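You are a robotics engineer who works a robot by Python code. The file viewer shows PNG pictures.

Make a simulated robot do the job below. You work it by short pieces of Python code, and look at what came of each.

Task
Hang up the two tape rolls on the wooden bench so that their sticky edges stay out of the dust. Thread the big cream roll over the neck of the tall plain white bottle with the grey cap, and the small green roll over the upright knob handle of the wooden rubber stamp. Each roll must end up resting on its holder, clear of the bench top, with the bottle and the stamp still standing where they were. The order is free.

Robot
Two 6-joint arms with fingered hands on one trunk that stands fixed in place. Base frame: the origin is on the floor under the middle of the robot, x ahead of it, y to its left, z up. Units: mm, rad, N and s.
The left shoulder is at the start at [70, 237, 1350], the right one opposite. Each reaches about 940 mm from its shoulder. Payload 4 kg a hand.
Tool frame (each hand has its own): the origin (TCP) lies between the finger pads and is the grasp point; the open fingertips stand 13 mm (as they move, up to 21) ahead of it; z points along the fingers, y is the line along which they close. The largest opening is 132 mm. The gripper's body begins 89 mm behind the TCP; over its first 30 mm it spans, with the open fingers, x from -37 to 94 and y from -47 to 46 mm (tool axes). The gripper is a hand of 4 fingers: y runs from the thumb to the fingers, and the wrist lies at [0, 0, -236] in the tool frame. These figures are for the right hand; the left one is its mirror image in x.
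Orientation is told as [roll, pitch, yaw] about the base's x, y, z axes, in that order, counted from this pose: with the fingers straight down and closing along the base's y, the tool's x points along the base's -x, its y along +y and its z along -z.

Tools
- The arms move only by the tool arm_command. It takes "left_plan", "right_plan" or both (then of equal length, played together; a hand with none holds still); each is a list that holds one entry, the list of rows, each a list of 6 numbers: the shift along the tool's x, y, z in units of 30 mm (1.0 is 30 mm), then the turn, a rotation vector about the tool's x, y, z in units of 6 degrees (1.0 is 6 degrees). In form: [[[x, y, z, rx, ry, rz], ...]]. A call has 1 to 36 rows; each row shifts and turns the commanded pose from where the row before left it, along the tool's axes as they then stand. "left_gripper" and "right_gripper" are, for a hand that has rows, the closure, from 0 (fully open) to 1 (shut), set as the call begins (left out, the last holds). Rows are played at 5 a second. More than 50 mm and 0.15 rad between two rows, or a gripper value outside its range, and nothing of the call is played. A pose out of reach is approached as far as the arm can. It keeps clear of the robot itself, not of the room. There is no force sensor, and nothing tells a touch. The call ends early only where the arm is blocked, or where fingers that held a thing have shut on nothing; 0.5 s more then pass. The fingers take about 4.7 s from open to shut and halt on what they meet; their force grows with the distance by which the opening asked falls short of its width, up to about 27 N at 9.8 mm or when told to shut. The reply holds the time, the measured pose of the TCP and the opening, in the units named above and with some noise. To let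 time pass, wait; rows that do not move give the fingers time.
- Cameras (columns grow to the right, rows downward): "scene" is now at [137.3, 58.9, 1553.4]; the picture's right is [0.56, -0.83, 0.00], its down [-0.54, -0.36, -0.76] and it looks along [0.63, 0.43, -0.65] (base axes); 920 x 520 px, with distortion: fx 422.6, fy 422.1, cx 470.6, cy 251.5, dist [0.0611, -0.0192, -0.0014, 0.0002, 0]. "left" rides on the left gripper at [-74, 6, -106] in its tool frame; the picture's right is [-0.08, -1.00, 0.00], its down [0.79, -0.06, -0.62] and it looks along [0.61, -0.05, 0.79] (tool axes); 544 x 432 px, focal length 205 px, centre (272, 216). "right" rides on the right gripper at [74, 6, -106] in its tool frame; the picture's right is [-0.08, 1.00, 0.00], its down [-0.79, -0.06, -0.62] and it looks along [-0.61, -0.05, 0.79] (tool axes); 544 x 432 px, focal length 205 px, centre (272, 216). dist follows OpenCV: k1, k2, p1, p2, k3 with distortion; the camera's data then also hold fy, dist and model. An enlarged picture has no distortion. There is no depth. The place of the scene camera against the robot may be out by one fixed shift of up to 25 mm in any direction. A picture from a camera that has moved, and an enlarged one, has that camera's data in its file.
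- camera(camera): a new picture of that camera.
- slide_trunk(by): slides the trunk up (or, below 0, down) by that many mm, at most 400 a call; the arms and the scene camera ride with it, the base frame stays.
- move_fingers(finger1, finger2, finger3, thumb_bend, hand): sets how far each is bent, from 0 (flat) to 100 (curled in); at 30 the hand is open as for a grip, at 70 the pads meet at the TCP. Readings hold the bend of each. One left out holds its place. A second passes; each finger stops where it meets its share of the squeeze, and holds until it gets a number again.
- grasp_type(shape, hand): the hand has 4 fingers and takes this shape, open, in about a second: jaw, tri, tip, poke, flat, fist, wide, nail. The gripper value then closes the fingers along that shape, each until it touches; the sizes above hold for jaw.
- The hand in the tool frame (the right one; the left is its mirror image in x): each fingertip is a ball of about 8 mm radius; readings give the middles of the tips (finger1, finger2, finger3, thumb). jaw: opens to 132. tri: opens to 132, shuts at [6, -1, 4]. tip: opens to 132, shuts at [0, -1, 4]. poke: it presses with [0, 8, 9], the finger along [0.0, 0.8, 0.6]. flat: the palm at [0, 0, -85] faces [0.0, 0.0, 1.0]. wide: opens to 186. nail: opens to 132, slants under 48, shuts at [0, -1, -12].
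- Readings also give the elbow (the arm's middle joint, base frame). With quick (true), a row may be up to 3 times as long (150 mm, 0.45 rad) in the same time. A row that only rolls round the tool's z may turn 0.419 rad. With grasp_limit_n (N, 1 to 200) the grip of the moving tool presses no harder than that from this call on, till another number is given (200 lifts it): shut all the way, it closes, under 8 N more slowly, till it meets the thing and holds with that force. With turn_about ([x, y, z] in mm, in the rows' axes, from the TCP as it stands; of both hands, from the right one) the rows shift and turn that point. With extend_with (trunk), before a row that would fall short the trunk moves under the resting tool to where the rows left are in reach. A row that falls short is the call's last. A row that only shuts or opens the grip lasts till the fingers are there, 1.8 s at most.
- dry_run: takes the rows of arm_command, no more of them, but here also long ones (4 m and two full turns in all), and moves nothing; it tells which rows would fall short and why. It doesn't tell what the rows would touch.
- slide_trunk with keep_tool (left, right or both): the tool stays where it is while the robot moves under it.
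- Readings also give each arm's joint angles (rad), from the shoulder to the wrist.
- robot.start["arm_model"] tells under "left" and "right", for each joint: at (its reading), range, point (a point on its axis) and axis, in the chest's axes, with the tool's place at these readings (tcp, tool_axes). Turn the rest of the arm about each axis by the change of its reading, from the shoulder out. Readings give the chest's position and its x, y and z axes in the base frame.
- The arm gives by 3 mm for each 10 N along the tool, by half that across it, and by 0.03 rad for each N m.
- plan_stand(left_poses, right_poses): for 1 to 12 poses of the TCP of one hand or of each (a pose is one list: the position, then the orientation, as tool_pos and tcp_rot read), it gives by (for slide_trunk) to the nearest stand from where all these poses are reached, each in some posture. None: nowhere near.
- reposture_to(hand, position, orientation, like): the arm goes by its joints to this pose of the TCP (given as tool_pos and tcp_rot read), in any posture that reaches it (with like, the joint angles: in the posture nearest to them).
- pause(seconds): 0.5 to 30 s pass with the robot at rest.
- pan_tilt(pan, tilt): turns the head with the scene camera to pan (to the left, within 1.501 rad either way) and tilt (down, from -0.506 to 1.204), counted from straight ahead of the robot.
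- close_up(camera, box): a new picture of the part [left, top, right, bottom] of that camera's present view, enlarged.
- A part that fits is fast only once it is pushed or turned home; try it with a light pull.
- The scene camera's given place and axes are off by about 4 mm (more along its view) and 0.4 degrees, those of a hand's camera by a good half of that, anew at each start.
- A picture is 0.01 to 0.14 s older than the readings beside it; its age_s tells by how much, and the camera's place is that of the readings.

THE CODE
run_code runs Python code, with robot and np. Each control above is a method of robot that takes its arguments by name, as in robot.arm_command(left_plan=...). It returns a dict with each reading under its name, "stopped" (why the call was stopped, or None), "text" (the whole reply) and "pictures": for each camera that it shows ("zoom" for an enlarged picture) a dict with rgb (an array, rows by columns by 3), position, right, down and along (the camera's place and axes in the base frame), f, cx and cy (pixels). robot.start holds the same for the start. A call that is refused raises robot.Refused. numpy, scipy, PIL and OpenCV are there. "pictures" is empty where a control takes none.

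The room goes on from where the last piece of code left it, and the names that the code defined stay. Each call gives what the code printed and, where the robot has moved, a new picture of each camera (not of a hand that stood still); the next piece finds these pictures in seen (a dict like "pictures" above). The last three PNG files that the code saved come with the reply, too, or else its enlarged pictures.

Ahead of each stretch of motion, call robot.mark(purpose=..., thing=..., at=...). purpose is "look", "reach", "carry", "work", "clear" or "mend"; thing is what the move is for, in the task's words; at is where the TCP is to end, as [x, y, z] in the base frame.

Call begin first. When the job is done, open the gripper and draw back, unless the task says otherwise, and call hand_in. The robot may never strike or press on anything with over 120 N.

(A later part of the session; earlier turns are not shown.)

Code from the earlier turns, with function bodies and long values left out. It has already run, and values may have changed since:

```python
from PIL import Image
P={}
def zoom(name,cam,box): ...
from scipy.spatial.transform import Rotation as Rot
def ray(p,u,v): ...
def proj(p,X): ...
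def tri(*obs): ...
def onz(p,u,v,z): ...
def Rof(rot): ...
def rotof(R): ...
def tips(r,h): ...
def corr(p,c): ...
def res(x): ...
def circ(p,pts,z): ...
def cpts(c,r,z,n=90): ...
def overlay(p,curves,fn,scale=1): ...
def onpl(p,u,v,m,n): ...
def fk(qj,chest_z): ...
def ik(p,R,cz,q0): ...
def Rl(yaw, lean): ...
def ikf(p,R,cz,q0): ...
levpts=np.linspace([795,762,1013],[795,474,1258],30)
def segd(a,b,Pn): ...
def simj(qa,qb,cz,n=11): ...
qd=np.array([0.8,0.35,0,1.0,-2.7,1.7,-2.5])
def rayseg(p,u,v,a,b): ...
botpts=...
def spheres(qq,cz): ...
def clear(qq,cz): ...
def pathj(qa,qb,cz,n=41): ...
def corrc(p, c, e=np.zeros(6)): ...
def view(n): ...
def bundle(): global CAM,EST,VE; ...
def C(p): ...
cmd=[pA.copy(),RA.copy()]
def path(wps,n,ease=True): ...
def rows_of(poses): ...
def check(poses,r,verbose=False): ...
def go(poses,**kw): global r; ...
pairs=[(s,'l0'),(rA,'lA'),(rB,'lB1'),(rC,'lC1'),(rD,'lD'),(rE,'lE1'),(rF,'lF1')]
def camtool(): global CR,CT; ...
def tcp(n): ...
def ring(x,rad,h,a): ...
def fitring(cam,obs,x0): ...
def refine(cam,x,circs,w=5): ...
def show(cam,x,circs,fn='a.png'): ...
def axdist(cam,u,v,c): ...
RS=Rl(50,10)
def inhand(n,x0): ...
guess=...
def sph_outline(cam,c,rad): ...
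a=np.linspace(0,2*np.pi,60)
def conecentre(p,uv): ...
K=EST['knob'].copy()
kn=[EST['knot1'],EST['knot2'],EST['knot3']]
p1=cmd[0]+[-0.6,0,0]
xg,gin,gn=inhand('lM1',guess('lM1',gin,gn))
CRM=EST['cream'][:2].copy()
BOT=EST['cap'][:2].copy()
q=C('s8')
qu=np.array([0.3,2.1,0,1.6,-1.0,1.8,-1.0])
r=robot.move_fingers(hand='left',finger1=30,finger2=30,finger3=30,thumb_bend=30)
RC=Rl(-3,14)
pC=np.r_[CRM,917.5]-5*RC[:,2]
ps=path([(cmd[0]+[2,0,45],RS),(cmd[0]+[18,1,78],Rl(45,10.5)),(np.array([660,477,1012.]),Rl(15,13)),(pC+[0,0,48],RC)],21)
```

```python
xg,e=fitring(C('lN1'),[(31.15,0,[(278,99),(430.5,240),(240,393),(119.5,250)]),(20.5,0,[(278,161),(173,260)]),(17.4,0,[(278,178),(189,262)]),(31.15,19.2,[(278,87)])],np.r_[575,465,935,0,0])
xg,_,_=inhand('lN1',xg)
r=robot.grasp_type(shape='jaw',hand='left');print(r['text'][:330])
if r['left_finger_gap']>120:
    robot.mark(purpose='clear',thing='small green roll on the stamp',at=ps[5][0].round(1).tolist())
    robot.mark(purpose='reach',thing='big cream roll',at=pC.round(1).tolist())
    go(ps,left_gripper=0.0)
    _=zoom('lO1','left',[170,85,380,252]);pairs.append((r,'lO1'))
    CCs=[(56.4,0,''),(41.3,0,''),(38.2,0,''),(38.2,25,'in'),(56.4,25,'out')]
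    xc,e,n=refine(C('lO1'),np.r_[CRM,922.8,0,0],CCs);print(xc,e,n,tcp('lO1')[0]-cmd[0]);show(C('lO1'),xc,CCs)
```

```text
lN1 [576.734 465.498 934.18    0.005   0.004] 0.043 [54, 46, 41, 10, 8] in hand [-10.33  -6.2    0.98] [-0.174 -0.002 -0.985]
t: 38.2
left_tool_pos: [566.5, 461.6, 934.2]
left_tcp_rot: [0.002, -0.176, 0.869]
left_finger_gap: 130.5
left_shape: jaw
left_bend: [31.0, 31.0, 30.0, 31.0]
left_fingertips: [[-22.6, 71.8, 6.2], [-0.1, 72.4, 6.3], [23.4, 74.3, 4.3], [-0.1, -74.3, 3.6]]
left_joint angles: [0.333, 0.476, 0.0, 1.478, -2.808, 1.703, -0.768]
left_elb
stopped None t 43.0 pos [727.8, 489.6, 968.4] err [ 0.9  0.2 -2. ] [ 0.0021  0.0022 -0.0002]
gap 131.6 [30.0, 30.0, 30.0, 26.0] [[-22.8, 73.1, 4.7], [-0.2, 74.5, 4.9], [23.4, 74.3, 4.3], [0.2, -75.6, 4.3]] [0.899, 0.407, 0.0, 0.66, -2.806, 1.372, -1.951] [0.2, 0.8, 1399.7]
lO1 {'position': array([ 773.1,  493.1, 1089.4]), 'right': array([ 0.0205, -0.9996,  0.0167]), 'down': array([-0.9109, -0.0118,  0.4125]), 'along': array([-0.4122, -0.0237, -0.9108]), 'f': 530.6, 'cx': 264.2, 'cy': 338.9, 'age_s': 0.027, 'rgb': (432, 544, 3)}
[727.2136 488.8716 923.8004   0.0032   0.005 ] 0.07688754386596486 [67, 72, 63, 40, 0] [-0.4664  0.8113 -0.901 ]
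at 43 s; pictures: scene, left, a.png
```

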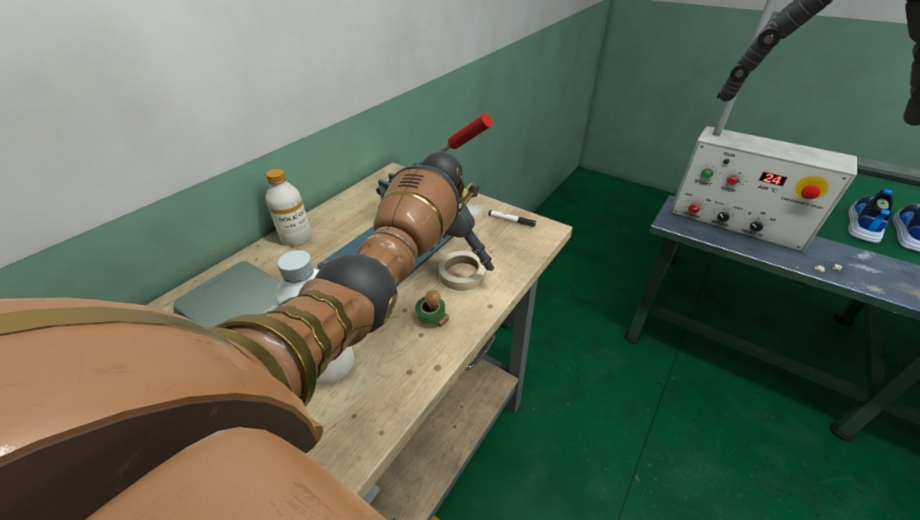

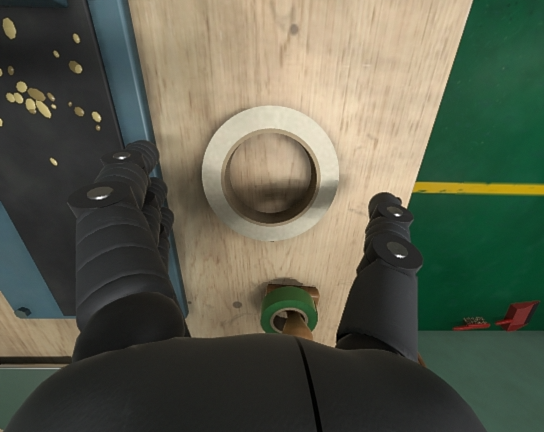

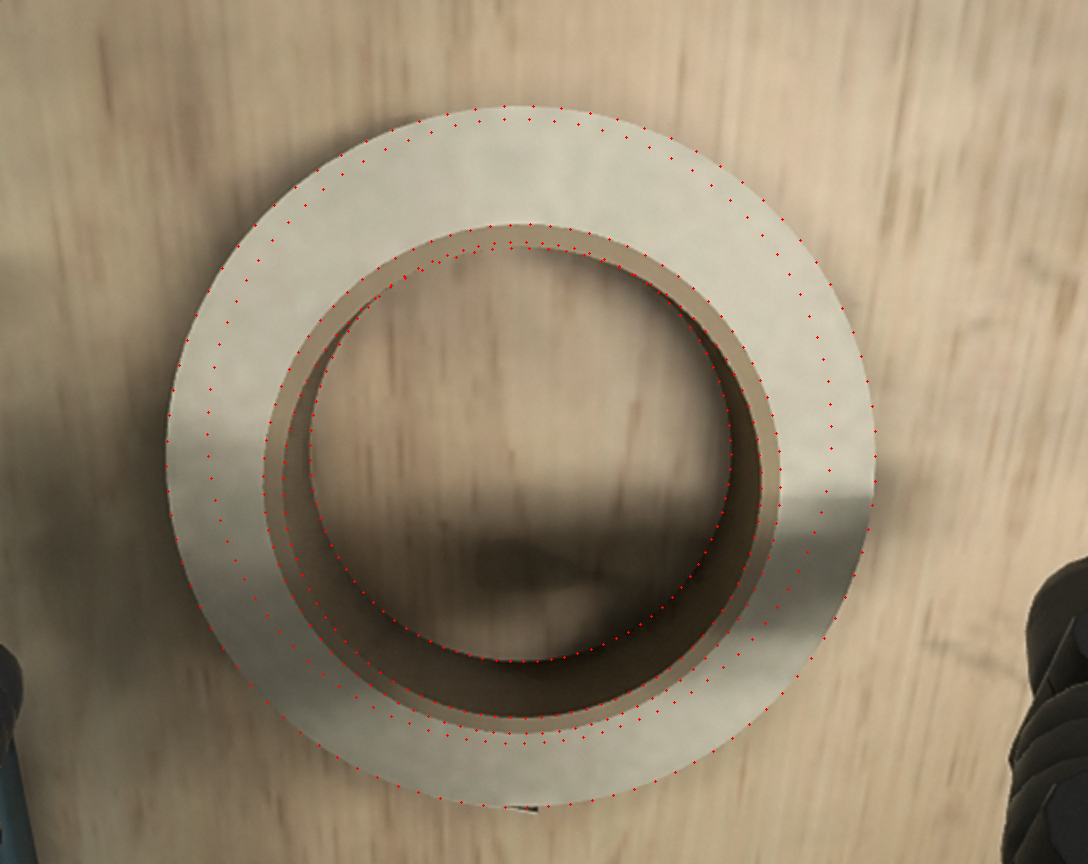

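```python
pC=np.r_[727.6,488.6,917.4]-5*RC[:,2]
robot.mark(purpose='reach',thing='big cream roll',at=pC.round(1).tolist())
ps=path([(pC,RC)],7);check(ps,r)
go(ps)
_=zoom('lP1','left',[140,90,410,305]);pairs.append((r,'lP1'))
p_,R_=tcp('lP1');tz=(p_+np.array(r['left_fingertips'])@R_.T);print(p_-cmd[0],tz)
xc,e,n=refine(C('lP1'),xc,CCs);print(xc,e,n,R_.T@(xc[:3]-p_))
if 909.6<tz[2,2]<913 and r['stopped'] is None:
    go([(pC,RC)]*5,left_gripper=1.0,grasp_limit_n=14)
    _=zoom('lQ1','left',[140,90,410,305]);pairs.append((r,'lQ1'))
```

```text
min [ 0.898  0.383  0.437 -2.818  1.201 -1.998  0.    85.    67.   ] 
max [ 0.948  0.404  0.654 -2.804  1.364 -1.949  0.    93.    81.   ] 
step 9.6 0.0
every row is in reach
left fingertips at the last pose, as now bent (base frame): [[754.0, 560.0, 923.0], [732.0, 562.0, 917.0], [710.0, 564.0, 912.0], [724.0, 413.0, 918.0]]
stopped None t 45.2 pos [726.8, 488.4, 921.4] err [ 0.4 -0.3 -0.9] [ 0.0021  0.0022 -0.0002]
gap 131.6 [30.0, 30.0, 30.0, 26.0] [[-22.8, 73.1, 4.7], [-0.2, 74.5, 4.9], [23.4, 74.3, 4.3], [0.2, -75.6, 4.3]] [0.955, 0.382, 0.0, 0.426, -2.822, 1.196, -2.0] [-0.0, 0.9, 1399.7]
lP1 {'position': array([ 773.4,  490.5, 1041. ]), 'right': array([ 0.0226, -0.9996,  0.0166]), 'down': array([-0.9115, -0.0139,  0.4109]), 'along': array([-0.4105, -0.0245, -0.9115]), 'f': 412.2, 'cx': 266.0, 'cy': 253.2, 'age_s': 0.052, 'rgb': (432, 544, 3)}
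[ 0.5824 -1.0875 -1.2829] [[753.941  559.3902 921.9861]
 [732.1442 561.9172 916.3937]
 [709.105  562.9047 911.3363]
 [723.9449 412.0397 916.608 ]]
[727.894  487.7067 923.1951   0.0026   0.0034] 0.06590737521844048 [61, 72, 58, 37, 0] [-1.4173  0.1818 -1.9438]
stopped None t 47.7 pos [726.6, 488.6, 920.9] err [ 0.2 -0.1 -1.4] [ 0.0022  0.0042 -0.0002]
gap 98.6 [41.0, 39.0, 42.0, 39.0] [[-23.5, 56.0, 5.9], [0.4, 59.9, 4.9], [24.0, 54.8, 5.2], [0.1, -63.9, 3.0]] [0.955, 0.382, 0.0, 0.424, -2.822, 1.196, -2.0] [0.2, 0.9, 1399.7]
lQ1 {'position': array([ 773.4,  490.7, 1040.6]), 'right': array([ 0.023 , -0.9996,  0.0169]), 'down': array([-0.9111, -0.014 ,  0.4119]), 'along': array([-0.4116, -0.025 , -0.911 ]), 'f': 412.2, 'cx': 266.0, 'cy': 253.2, 'age_s': 0.024, 'rgb': (432, 544, 3)}
at 48 s; pictures: scene, left, 101_zoom.png, 103_zoom.png
```

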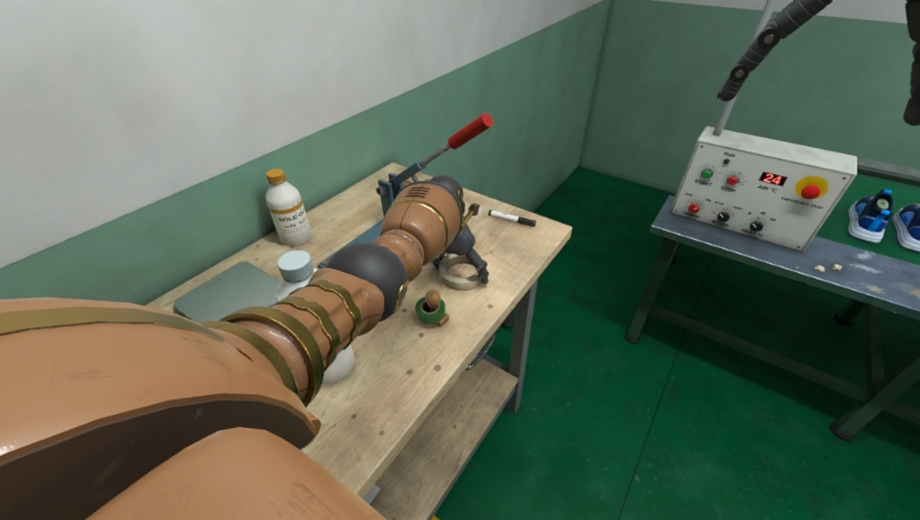

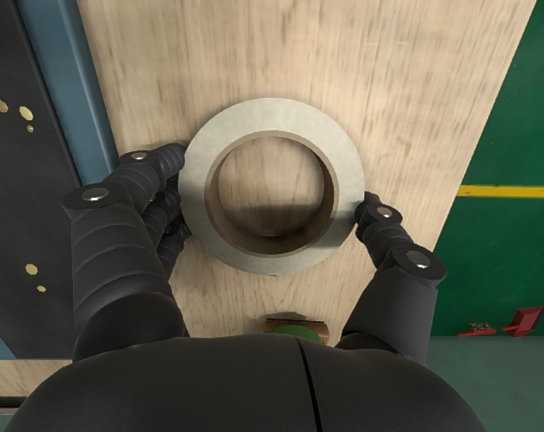

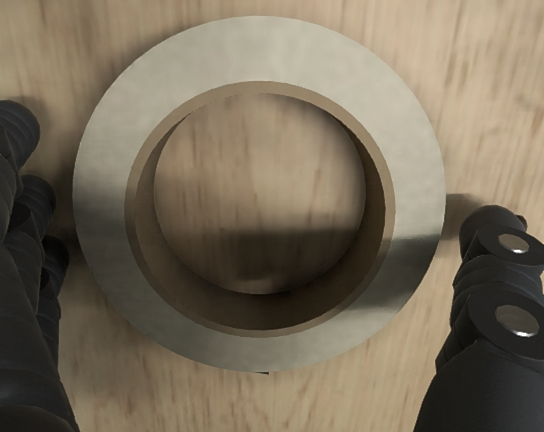

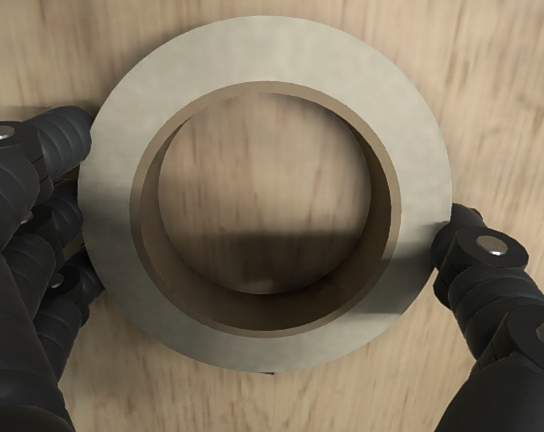

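```python
xc,e,n=refine(C('lQ1'),xc+[0,-2,0,0,0],CCs);p_,R_=tcp('lQ1');cin=R_.T@(xc[:3]-p_);print(xc,e,n,cin)
for p,u,v in [('s7',704,516),('s7',349,516),('s2',567,390),('s2',425,440)]:print(np.round(axdist(C(p),u,v,BOT),1))
overlay(C('s7'),[cpts(BOT,23,1164.6),cpts(BOT,23,1140),cpts(BOT,38.2,1114),cpts(BOT,43.5,1100)],'a.png',1.3)
def rollclear(qa,qb,cz):
    o=[]
    for t in np.linspace(0,1,41):
        p,R,_=fk(qa+(qb-qa)*t,cz);nn=R@(RC.T@[0,0,1])
        o.append((np.linalg.norm(botpts-p,axis=1).min()-88,np.linalg.norm(levpts-p,axis=1).min()-88-15,np.degrees(np.arccos(min(1,nn[2])))))
    o=np.array(o);return o[:,:2].min(0).round(),o[:,2].max().round()
for yawE,dz in((100,60),(60,110)):
  qE,e=ikf(np.r_[BOT,1400+dz],Rl(yawE,14),1400,qu+[0,0,0,0,0,0,1.3]);print(qE.round(2))
  for p,yaw in [([705,470,1000],0),([690,460,1060],5),([690,460,1100],0),([660,450,1080],10),([640,460,1080],20),([700,460,1130],0)]:
    qS,e=ikf(np.array(p),Rl(yaw,14),1400,qd);print(p,yaw,qS.round(2),clear(qS,1400),pathj(qS,qE,1400),rollclear(qS,qE,1400))
```

```text
[727.81   486.1947 923.3157   0.0006   0.0004] 0.06273311348160959 [59, 72, 57, 36, 0] [-1.6586 -1.466  -2.3684]
[ -44.2 1005.4]
[  45.  1050.5]
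[-44.3 908.5]
[ 44.7 912.9]
[ 0.22  2.26  0.    1.73 -1.1   1.75  0.26]
[705, 470, 1000] 0 [ 0.76  0.42  0.    0.99 -2.78  1.55 -1.8 ] {'bot': 77, 'lev': 72} {'dev': 196, 'bot': np.float64(7.0), 'lev': np.float64(44.0)} (array([110.,  64.]), np.float64(13.0))
[690, 460, 1060] 5 [ 0.75  0.44  0.    1.2  -2.78  1.73 -1.65] {'bot': 76, 'lev': 46} {'dev': 173, 'bot': np.float64(21.0), 'lev': np.float64(41.0)} (array([91., 66.]), np.float64(10.0))
[690, 460, 1100] 0 [ 0.8   0.46  0.    1.22 -2.75  1.81 -1.73] {'bot': 75, 'lev': 28} {'dev': 168, 'bot': np.float64(30.0), 'lev': np.float64(28.0)} (array([90., 54.]), np.float64(9.0))
[660, 450, 1080] 10 [ 0.67  0.47  0.    1.39 -2.75  1.83 -1.5 ] {'bot': 70, 'lev': 64} {'dev': 153, 'bot': np.float64(25.0), 'lev': np.float64(64.0)} (array([65., 88.]), np.float64(6.0))
[640, 460, 1080] 20 [ 0.62  0.5   0.    1.47 -2.75  1.86 -1.31] {'bot': 61, 'lev': 80} {'dev': 143, 'bot': np.float64(26.0), 'lev': np.float64(80.0)} (array([ 55., 102.]), np.float64(5.0))
[700, 460, 1130] 0 [ 0.87  0.45  0.    1.18 -2.77  1.84 -1.74] {'bot': 85, 'lev': 10} {'dev': 174, 'bot': np.float64(38.0), 'lev': np.float64(10.0)} (array([99., 35.]), np.float64(9.0))
[ 0.33  2.29  0.    1.68 -1.05  1.72 -0.48]
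[705, 470, 1000] 0 [ 0.76  0.42  0.    0.99 -2.78  1.55 -1.8 ] {'bot': 77, 'lev': 72} {'dev': 204, 'bot': np.float64(9.0), 'lev': np.float64(40.0)} (array([123.,  55.]), np.float64(13.0))
[690, 460, 1060] 5 [ 0.75  0.44  0.    1.2  -2.78  1.73 -1.65] {'bot': 76, 'lev': 46} {'dev': 179, 'bot': np.float64(23.0), 'lev': np.float64(40.0)} (array([106.,  60.]), np.float64(9.0))
[690, 460, 1100] 0 [ 0.8   0.46  0.    1.22 -2.75  1.81 -1.73] {'bot': 75, 'lev': 28} {'dev': 175, 'bot': np.float64(32.0), 'lev': np.float64(28.0)} (array([106.,  50.]), np.float64(8.0))
[660, 450, 1080] 10 [ 0.67  0.47  0.    1.39 -2.75  1.83 -1.5 ] {'bot': 70, 'lev': 64} {'dev': 159, 'bot': np.float64(27.0), 'lev': np.float64(64.0)} (array([81., 83.]), np.float64(5.0))
[640, 460, 1080] 20 [ 0.62  0.5   0.    1.47 -2.75  1.86 -1.31] {'bot': 61, 'lev': 80} {'dev': 148, 'bot': np.float64(27.0), 'lev': np.float64(80.0)} (array([71., 97.]), np.float64(4.0))
[700, 460, 1130] 0 [ 0.87  0.45  0.    1.18 -2.77  1.84 -1.74] {'bot': 85, 'lev': 10} {'dev': 181, 'bot': np.float64(40.0), 'lev': np.float64(10.0)} (array([114.,  32.]), np.float64(9.0))
at 48 s; pictures: a.png
```

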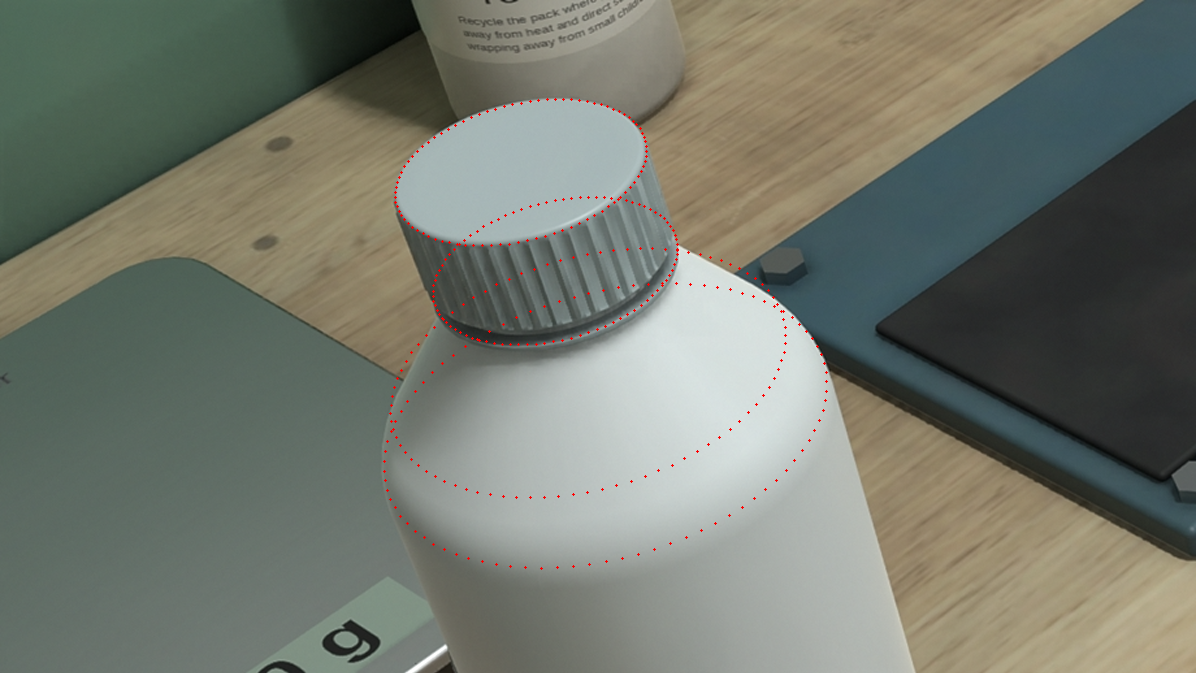

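```python
botpts=np.vstack([cpts(BOT,23.5,z,36) for z in (1164.6,1150,1138)]+[cpts(BOT,31,1122,36),cpts(BOT,38.2,1112,36)]+[cpts(BOT,44.6,z,36) for z in (1098,1085,1070,1055,1040,1020,990,960)])
RB=Rl(100,14);pE=np.r_[(np.r_[BOT,0]-RB@cin)[:2],1460]
qE,e=ikf(pE,RB,1400,qu+[0,0,0,0,0,0,1.3])
pS2=np.array([648,450,1128.]);RS2=Rl(10,14)
qS,e=ikf(pS2,RS2,1400,qd);print(qS.round(2),clear(qS,1400),pathj(qS,qE,1400),rollclear(qS,qE,1400))
robot.mark(purpose='carry',thing='big cream roll onto the white bottle',at=[round(pE[0],1),round(pE[1],1),1135])
go([(pC+[0,0,4],RC),(pC+[0,0,12],RC),(pC+[-1,0,24],RC)])
_=zoom('lR1','left',[140,90,410,305]);pairs.append((r,'lR1'))
def inhandc(n,x0,w=5):
    p_,R_=tcp(n);x,e,k=refine(C(n),x0,CCs,w);nn=Rot.from_rotvec([x[3],x[4],0]).as_matrix()[:,2]
    print(n,x.round(3),round(e,3),k,'in hand',(R_.T@(x[:3]-p_)).round(2),(R_.T@nn).round(3));return x,R_.T@(x[:3]-p_),R_.T@nn
cn=tcp('lQ1')[1].T@[0,0,1]
xc,cin2,cn2=inhandc('lR1',guess('lR1',cin,cn));show(C('lR1'),xc,CCs)
ps=path([(np.array([700,476,1020.]),Rl(2,14)),(pS2,RS2)],11);check(ps,r)
```

```text
[ 0.71  0.5   0.    1.47 -2.71  1.95 -1.47] {'bot': 64, 'lev': 63} {'dev': 143, 'bot': np.float64(34.0), 'lev': np.float64(63.0)} (array([59., 82.]), np.float64(5.0))
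stopped None t 48.7 pos [723.9, 491.0, 946.5] err [-1.5  2.3  0.2] [ 0.0021  0.0022 -0.0002]
gap 98.6 [41.0, 39.0, 42.0, 39.0] [[-23.5, 56.0, 5.9], [0.4, 59.9, 4.9], [24.0, 54.8, 5.2], [0.1, -63.9, 3.0]] [0.89, 0.4, 0.0, 0.609, -2.805, 1.314, -1.962] [-0.1, 1.0, 1399.7]
lR1 {'position': array([ 769.9,  493.1, 1065.8]), 'right': array([ 0.0227, -0.9996,  0.0174]), 'down': array([-0.9122, -0.0136,  0.4094]), 'along': array([-0.4089, -0.0252, -0.9122]), 'f': 412.2, 'cx': 266.0, 'cy': 253.2, 'age_s': 0.053, 'rgb': (432, 544, 3)}
lR1 [724.612 488.581 948.347  -0.002  -0.008] 0.073 [60, 72, 58, 42, 0] in hand [-1.62 -1.45 -2.34] [-0.233  0.002 -0.972]
min [ 0.709  0.401  0.66  -2.802  1.346 -1.937  0.    64.    47.   ] 
max [ 0.874  0.499  1.469 -2.709  1.948 -1.47   0.    82.    76.   ] 
step 25.5 0.029
every row is in reach
left fingertips at the last pose, as now bent (base frame): [[662.0, 509.0, 1129.0], [639.0, 508.0, 1123.0], [618.0, 501.0, 1117.0], [660.0, 388.0, 1125.0]]
at 49 s; pictures: scene, left, a.png
```

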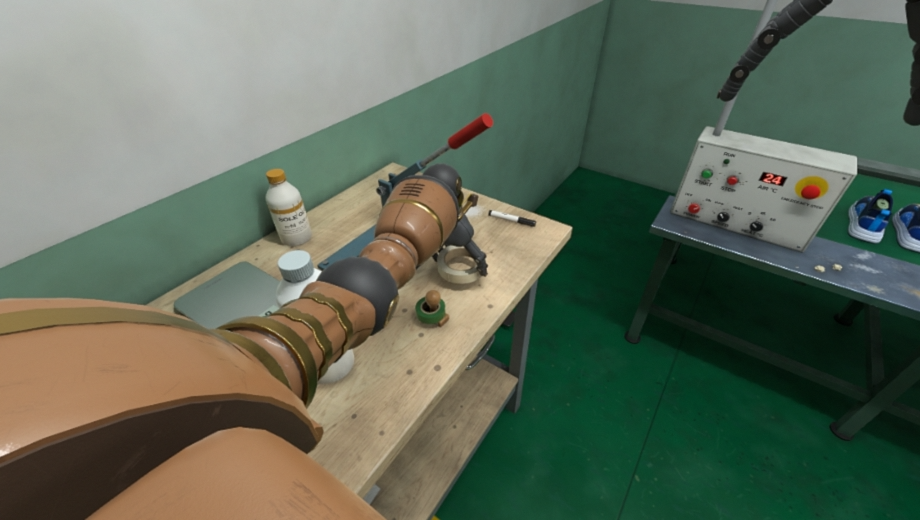

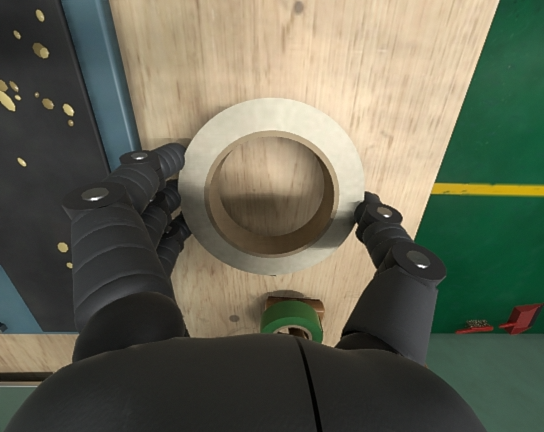

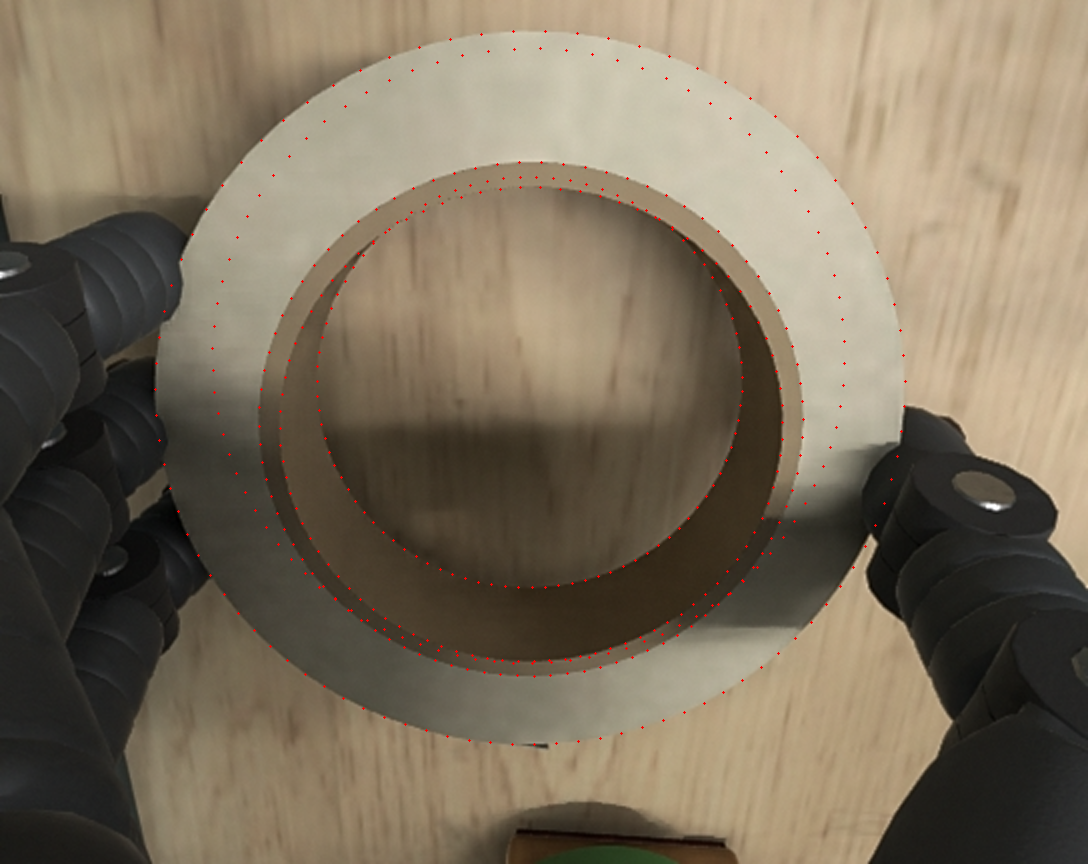

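```python
cin,cn=cin2,cn2
ps=path([(np.array([692,472,1025.]),Rl(3,14)),(pS2,RS2)],11)
go(ps)
chk=pathj(np.array(r['left_joint angles']),qE,r['chest position'][2]);print(chk)
if r['stopped'] is None and chk['bot']>=30 and r['left_finger_gap']>95:
    r=robot.reposture_to(hand='left',position=pE.tolist(),orientation=rotof(RB).tolist(),like=qE.tolist());print(r['text'][:400],r['chest position'],r['stopped'])
    cmd[:]=[pE.copy(),RB.copy()]
    _=zoom('lS1','left',[140,90,410,305]);pairs.append((r,'lS1'))
    xc,cin2,cn2=inhandc('lS1',guess('lS1',cin,cn))
```

```text
stopped None t 51.3 pos [648.0, 449.0, 1128.1] err [ 0.  -1.   0.1] [-0.0024 -0.0031 -0.0023]
gap 98.6 [41.0, 39.0, 42.0, 39.0] [[-23.5, 56.0, 5.9], [0.4, 59.9, 4.9], [24.0, 54.8, 5.2], [0.6, -61.5, 3.2]] [0.709, 0.501, 0.0, 1.473, -2.707, 1.944, -1.47] [-0.1, 0.9, 1399.7]
{'dev': 143, 'bot': np.float64(34.0), 'lev': np.float64(63.0)}
Traceback (most recent call last):
  File "code47", line 6, in <module>
    r=robot.reposture_to(hand='left',position=pE.tolist(),orientation=rotof(RB).tolist(),like=qE.tolist());print(r['text'][:400],r['chest position'],r['stopped'])
Refused: it found no way there; nothing moved
at 51 s; pictures: scene, left
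```

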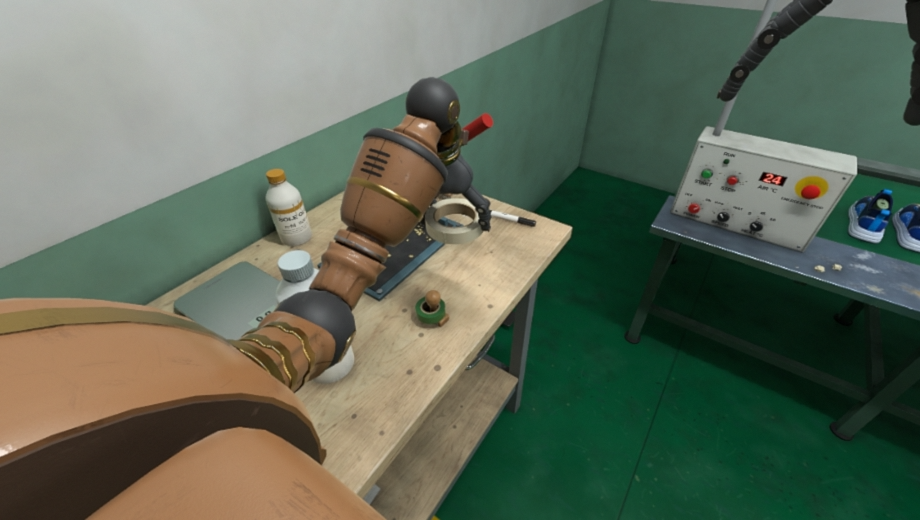

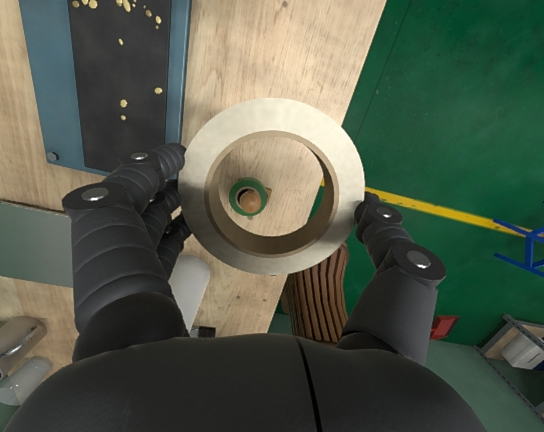

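```python
qS=np.array(r['left_joint angles'])
simj(qS,qE,1400)
qS2,_=ikf(cmd[0],cmd[1],1399.7,qS)
def jpath(qa,qb,n,cz):
    t=np.arange(1,n+1)/n;t=0.5*t+0.5*(0.5-0.5*np.cos(np.pi*t));o=[]
    for k in t:
        p,R,_=fk(qa+(qb-qa)*k,cz);o.append((p,Rot.from_matrix(R).as_matrix()))
    return o
ps=jpath(qS2,qE,30,1399.7)
d=robot.dry_run(left_plan=[rows_of(ps).tolist()]);print(d['text'],[k for k in d])
print(robot.plan_stand(left_poses=[[*pE,*rotof(RB)]])['text'])
for yaw in (0,60,100,130,160):
    R=Rl(yaw,14);print(yaw,robot.plan_stand(left_poses=[[*BOT,1135,*rotof(R)],[*BOT,1215,*rotof(R)]])['text'])
```

```text
0.0 [ 649.  451. 1130.] dev 0 z [ 0.24  0.04 -0.97] elb [ 298.  409. 1182.] {'bot': 64, 'lev': 63}
0.1 [ 617.  511. 1143.] dev 54 z [ 0.24  0.06 -0.97] elb [ 266.  462. 1199.] {'bot': 34, 'lev': 105}
0.2 [ 583.  561. 1166.] dev 96 z [ 0.24  0.08 -0.97] elb [ 231.  507. 1225.] {'bot': 56, 'lev': 164}
0.3 [ 548.  600. 1197.] dev 124 z [ 0.23  0.1  -0.97] elb [ 195.  544. 1261.] {'bot': 107, 'lev': 228}
0.4 [ 513.  628. 1234.] dev 140 z [ 0.21  0.12 -0.97] elb [ 160.  572. 1304.] {'bot': 153, 'lev': 277}
0.5 [ 481.  643. 1274.] dev 142 z [ 0.19  0.14 -0.97] elb [ 128.  589. 1354.] {'bot': 182, 'lev': 322}
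0.6 [ 452.  646. 1317.] dev 133 z [ 0.16  0.17 -0.97] elb [ 101.  596. 1408.] {'bot': 217, 'lev': 361}
0.7 [ 427.  637. 1358.] dev 112 z [ 0.12  0.19 -0.98] elb [  78.  591. 1465.] {'bot': 254, 'lev': 392}
0.8 [ 406.  618. 1397.] dev 82 z [ 0.07  0.2  -0.98] elb [  63.  575. 1522.] {'bot': 289, 'lev': 418}
0.9 [ 390.  589. 1432.] dev 44 z [ 0.02  0.22 -0.97] elb [  53.  550. 1578.] {'bot': 323, 'lev': 438}
1.0 [ 378.  552. 1460.] dev 0 z [-0.04  0.24 -0.97] elb [  50.  514. 1629.] {'bot': 351, 'lev': 453}
left hand would fall short: row 20 (row 20: joint 5 at its end (1 is at the shoulder); short by 20.0 mm and 0.07 rad; another posture of the arm reaches the last pose; with extend_with the robot looks for a place from which the rows are in reach)
left fingertips at the last pose, as now bent (base frame): [[319.0, 565.0, 1460.0], [320.0, 543.0, 1454.0], [328.0, 521.0, 1449.0], [439.0, 563.0, 1456.0]] ['stopped', 'text', 'left hand would fall short', 'left fingertips at the last pose, as now bent (base frame)', 'pictures']
by: 0.0
0 by: -400.0
60 by: -300.0
100 by: -300.0
130 by: -200.0
160 by: -100.0
at 51 s; pictures: scene
```

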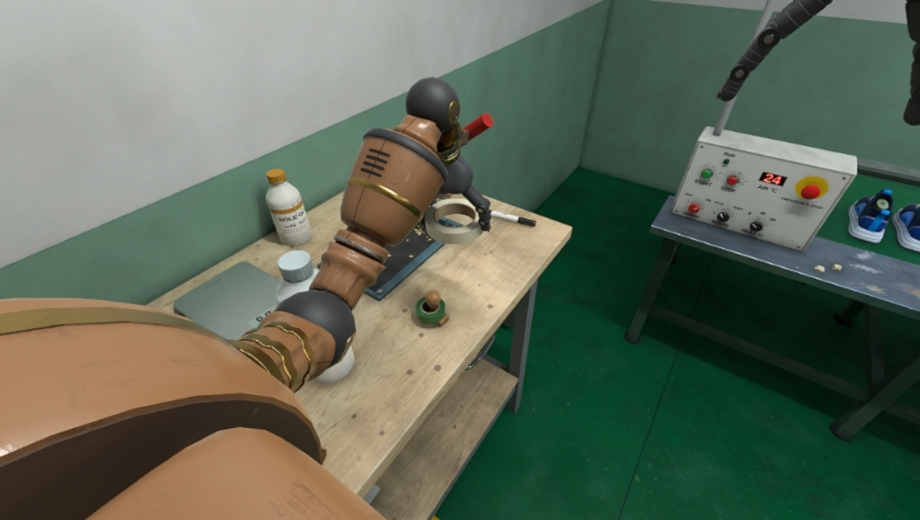

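```python
def arc(qa,qb,n1,n2,over,cz=1399.7):
    k0=(np.pi/2-qa[1])/(qb[1]-qa[1])
    t1=np.arange(1,n1+1)/n1;t1=0.5*t1+0.5*(1-np.cos(np.pi/2*t1))
    t2=np.arange(1,n2+1)/n2;t2=0.4*t2+0.6*np.sin(np.pi/2*t2)
    _,_,pts=fk(qa+(qb-qa)*k0,cz);nrm=pts[3]-pts[5];nrm/=np.linalg.norm(nrm);o=[]
    for k in np.r_[k0*t1,k0+(1-k0)*t2]:
        p,R,_=fk(qa+(qb-qa)*k,cz);o.append((p+nrm*over*np.exp(-((k-k0)/0.15)**2),Rot.from_matrix(R).as_matrix()))
    return o
for over in (-1,1,2,4,7):
  for n1,n2 in((16,12),(14,8)):
    ps=arc(qS2,qE,n1,n2,over);d=robot.dry_run(left_plan=[rows_of(ps).tolist()]);print(over,n1,n2,d['text'][:150].split('\n')[0])
```

```text
-1 16 12 left hand would fall short: row 18, 19 (row 18: joint 5 at its end (1 is at the shoulder); short by 21.0 mm and 0.07 rad; another posture of the arm r
-1 14 8 left hand would fall short: row 16 (row 16: joint 5 at its end (1 is at the shoulder); short by 32.0 mm and 0.105 rad; another posture of the arm reac
1 16 12 left hand would fall short: row 18 (row 18: joint 5 at its end (1 is at the shoulder); short by 11.0 mm and 0.035 rad; another posture of the arm reac
1 14 8 every row is in reach
2 16 12 every row is in reach
2 14 8 every row is in reach
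4 16 12 left hand would fall short: row 16 (row 16: the arm can't take that pose from this posture; short by 26.0 mm and 0.07 rad; another posture of the arm 
4 14 8 left hand would fall short: row 14 (row 14: the arm can't take that pose from this posture; short by 31.0 mm and 0.087 rad; another posture of the arm
7 16 12 left hand would fall short: row 15 (row 15: the arm can't take that pose from this posture; short by 17.0 mm and 0.052 rad; another posture of the arm
7 14 8 left hand would fall short: row 13, 14 (row 13: the arm can't take that pose from this posture; short by 11.0 mm and 0.035 rad; another posture of the
at 51 s; pictures: scene
```

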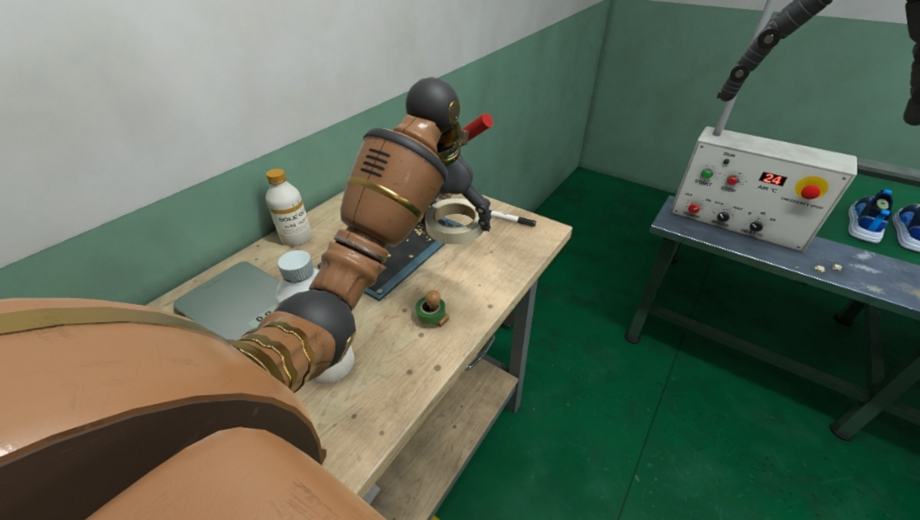

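```python
n=14;t=np.arange(1,n+1)/n;t=0.4*t+0.6*(0.5-0.5*np.cos(np.pi*t));ps=[]
for k in t:
    qq=qS2+(qE-qS2)*0.42*k;qq[0]+=0.09*(1-(1-k)**3)
    p,R,_=fk(qq,1399.7);ps.append((p,Rot.from_matrix(R).as_matrix()))
check(ps,r,True);print(pathj(qq,qE,1400),rollclear(qq,qE,1400))
```

```text
[ 646.  460. 1135.] [ 0.71  0.53  1.47 -2.68  1.94 -1.44  0.   57.   66.  ]
[ 643.  473. 1144.] [ 0.71  0.56  1.48 -2.65  1.94 -1.41  0.   49.   73.  ]
[ 638.  489. 1155.] [ 0.71  0.61  1.49 -2.61  1.94 -1.36  0.   42.   86.  ]
[ 630.  508. 1168.] [  0.71   0.67   1.49  -2.56   1.93  -1.3    0.    38.   104.  ]
[ 621.  527. 1181.] [  0.71   0.73   1.5   -2.5    1.92  -1.24   0.    41.   128.  ]
[ 609.  547. 1195.] [  0.7    0.8    1.51  -2.44   1.92  -1.18   0.    51.   154.  ]
[ 596.  566. 1208.] [  0.69   0.87   1.52  -2.37   1.91  -1.11   0.    67.   182.  ]
[ 582.  582. 1222.] [  0.67   0.94   1.54  -2.31   1.9   -1.04   0.    87.   208.  ]
[ 568.  597. 1235.] [  0.66   1.01   1.55  -2.24   1.89  -0.97   0.   108.   229.  ]
[ 554.  609. 1247.] [  0.64   1.07   1.55  -2.19   1.89  -0.91   0.   130.   248.  ]
[ 543.  618. 1258.] [  0.62   1.13   1.56  -2.14   1.88  -0.85   0.   149.   265.  ]
[ 532.  625. 1267.] [  0.61   1.17   1.57  -2.09   1.87  -0.8    0.   166.   279.  ]
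[ 525.  629. 1275.] [  0.6    1.21   1.58  -2.06   1.87  -0.77   0.   179.   289.  ]
[ 519.  632. 1280.] [  0.59   1.24   1.58  -2.03   1.87  -0.74   0.   189.   297.  ]
min [ 0.594  0.525  1.473 -2.685  1.867 -1.444  0.    38.    66.   ] 
max [  0.713   1.238   1.58   -2.033   1.945  -0.742   0.    189.    297.   ] 
step 26.5 0.067
every row is in reach
left fingertips at the last pose, as now bent (base frame): [[493.0, 686.0, 1274.0], [477.0, 671.0, 1267.0], [466.0, 651.0, 1261.0], [567.0, 592.0, 1286.0]]
{'dev': 50, 'bot': np.float64(189.0), 'lev': np.float64(297.0)} (array([ 92., 198.]), np.float64(9.0))
at 51 s; pictures: scene
```

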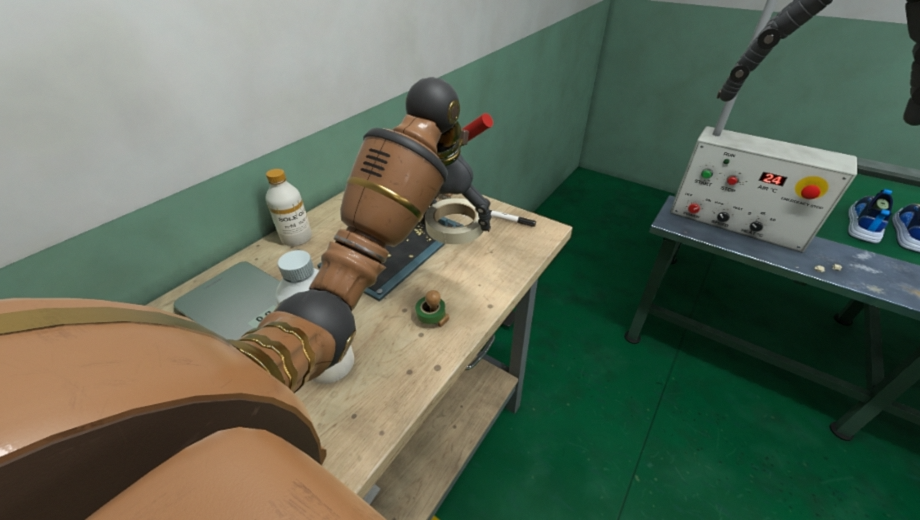

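```python
robot.mark(purpose='carry',thing='big cream roll onto the white bottle',at=[round(pE[0],1),round(pE[1],1),1135])
go(ps)
if r['stopped'] is None and r['left_finger_gap']>95:
  for yawE,dz in((100,60),(60,110)):
    RB=Rl(yawE,13.6);pE=np.r_[(np.r_[BOT,0]-RB@cin)[:2],1400+dz]
    qE,e=ikf(pE,RB,1400,qE);print(pathj(np.array(r['left_joint angles']),qE,1400))
    try:
        r=robot.reposture_to(hand='left',position=pE.tolist(),orientation=rotof(RB).tolist(),like=qE.tolist());print(r['text'][:400],r['chest position'],r['stopped'])
        cmd[:]=[pE.copy(),RB.copy()];break
    except robot.Refused as ex:print(yawE,ex)
_=zoom('lS1','left',[140,90,410,305]);pairs.append((r,'lS1'))
xc,cin2,cn2=inhandc('lS1',guess('lS1',cin,cn))
```

```text
stopped None t 54.5 pos [516.3, 634.2, 1281.7] err [-2.6  1.9  1.3] [ 0.0009  0.0026 -0.0051]
gap 98.6 [41.0, 39.0, 42.0, 40.0] [[-23.5, 56.0, 5.9], [0.4, 59.9, 4.9], [24.0, 54.8, 5.2], [0.6, -61.5, 3.2]] [0.59, 1.251, 0.0, 1.578, -2.018, 1.864, -0.745] [-0.3, 1.0, 1399.7]
{'dev': 49, 'bot': np.float64(194.0), 'lev': np.float64(301.0)}
t: 57.9
left_tool_pos: [378.7, 551.6, 1459.2]
left_tcp_rot: [0.002, -0.24, 1.739]
left_finger_gap: 98.6
left_shape: jaw
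left_bend: [41.0, 39.0, 42.0, 40.0]
left_fingertips: [[-23.5, 56.0, 5.9], [0.4, 59.9, 4.9], [24.0, 54.8, 5.2], [0.6, -61.5, 3.2]]
left_joint angles: [0.223, 2.257, 0.0, 1.73, -1.098, 1.759, 0.257]
left_elbow: [50.9, 514.6, 1627.3]
right_tool_pos: [666.7, 20.9, 1432.6]
right_tcp_r [-0.0, 0.8, 1400.0] None
lS1 {'position': array([ 364.5,  597.4, 1580.2]), 'right': array([0.97  , 0.2424, 0.0179]), 'down': array([ 0.2138, -0.8858,  0.412 ]), 'along': array([ 0.1157, -0.3958, -0.911 ]), 'f': 412.2, 'cx': 266.0, 'cy': 253.2, 'age_s': 0.031, 'rgb': (432, 544, 3)}
lS1 [ 378.986  553.889 1462.939    0.006    0.   ] 0.079 [66, 72, 66, 48, 0] in hand [-1.62 -1.41 -2.4 ] [-0.232  0.001 -0.973]
at 58 s; pictures: scene, left, 135_zoom.png
```

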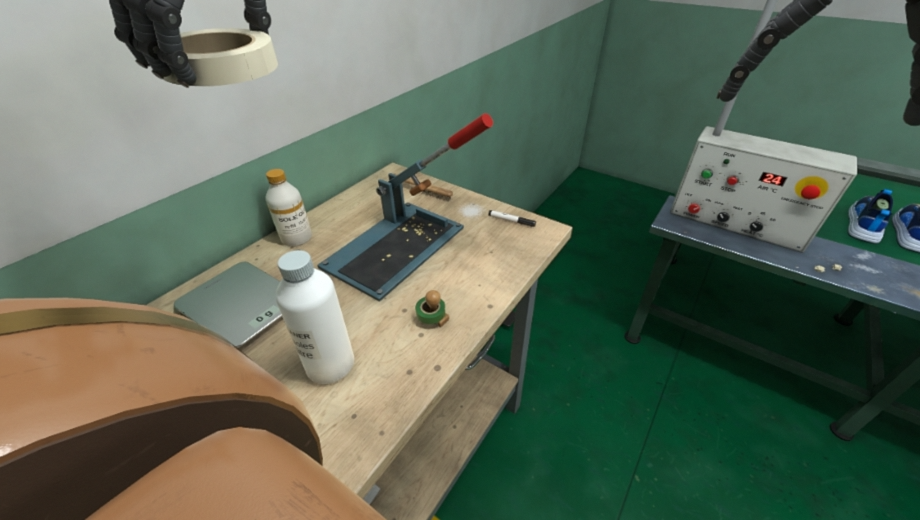

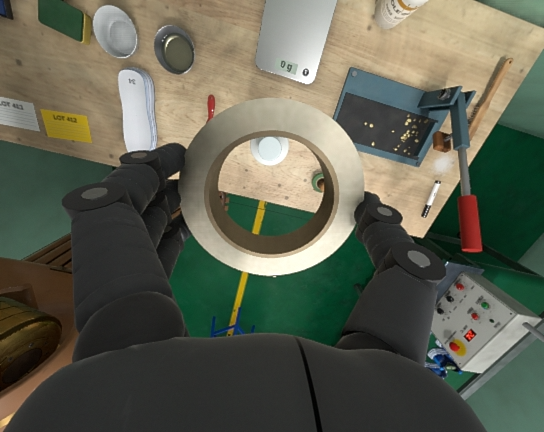

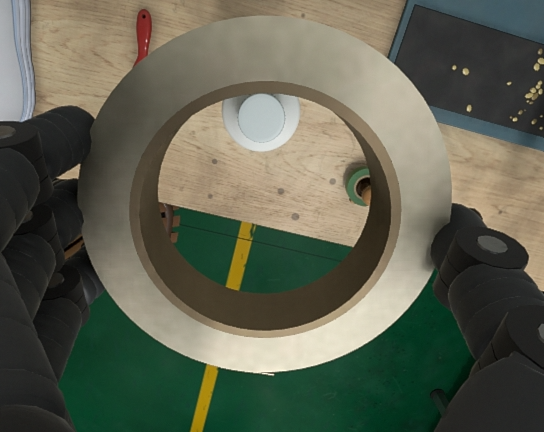

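```python
cc=circ(C('lS1'),[(238,119),(285,119),(261.5,94),(261.5,143)],1164.6);print(cc)
if np.linalg.norm(cc[0][:2]-xc[:2])<5:
    robot.mark(purpose='carry',thing='big cream roll onto the white bottle',at=[round(pE[0],1),round(pE[1],1),1135])
    r=robot.slide_trunk(by=-262);print(r['text'][:330],r['chest position'],r['stopped'])
    cmd[0]=cmd[0]+[0,0,-262]
    _=zoom('lT1','left',[140,90,410,305]);pairs.append((r,'lT1'))
    xc,cin,cn=inhandc('lT1',guess('lT1',cin,cn))
    overlay(C('lT1'),[cpts(BOT,23,1164.6),cpts(BOT,44.6,1098),ring(xc,38.2,25,a)],'a.png',2)
    P['sT']=robot.camera(camera='scene')['pictures']['scene'];u,v=proj(C('sT'),np.r_[BOT,1150])[0]
    sbox=[int(u-100),int(v-80),int(u+100),int(v+80)];_=zoom('sT1','scene',sbox)
    overlay(C('sT1'),[cpts(BOT,23,1164.6),cpts(BOT,38.2,1112),ring(xc,56.4,25,a)],'b.png',1.5)
```

```text
(array([380.2, 552.2,  22.7]), np.float64(0.03))
t: 61.5
left_tool_pos: [377.0, 552.9, 1198.9]
left_tcp_rot: [-0.001, -0.238, 1.748]
left_finger_gap: 98.3
left_shape: jaw
left_bend: [41.0, 39.0, 42.0, 39.0]
left_fingertips: [[-23.5, 56.0, 5.9], [0.4, 59.9, 4.9], [24.0, 54.8, 5.2], [0.6, -61.5, 3.2]]
left_joint angles: [0.225, 2.257, 0.0, 1.726, -1.096, 1.763, 0.262]
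left_elbow [-0.2, 0.5, 1137.7] None
lT1 {'position': array([ 362.7,  596.7, 1319.3]), 'right': array([0.9682, 0.2495, 0.0174]), 'down': array([ 0.2203, -0.8839,  0.4127]), 'along': array([ 0.1184, -0.3957, -0.9107]), 'f': 412.2, 'cx': 266.0, 'cy': 253.2, 'age_s': 0.049, 'rgb': (432, 544, 3)}
lT1 [ 377.457  553.262 1202.092   -0.004   -0.   ] 0.075 [62, 72, 63, 50, 0] in hand [-1.69 -1.41 -2.4 ] [-0.241  0.001 -0.97 ]
sT1 {'position': array([ 137. ,   59.1, 1341.8]), 'right': array([ 0.5596, -0.8288,  0.0002]), 'down': array([-0.5352, -0.3615, -0.7635]), 'along': array([ 0.6328,  0.4271, -0.6458]), 'f': 1390.1, 'cx': 1216.7, 'cy': 763.8, 'age_s': 0.045, 'rgb': (518, 920, 3)}
at 61 s; pictures: scene, right, left, a.png, b.png
```

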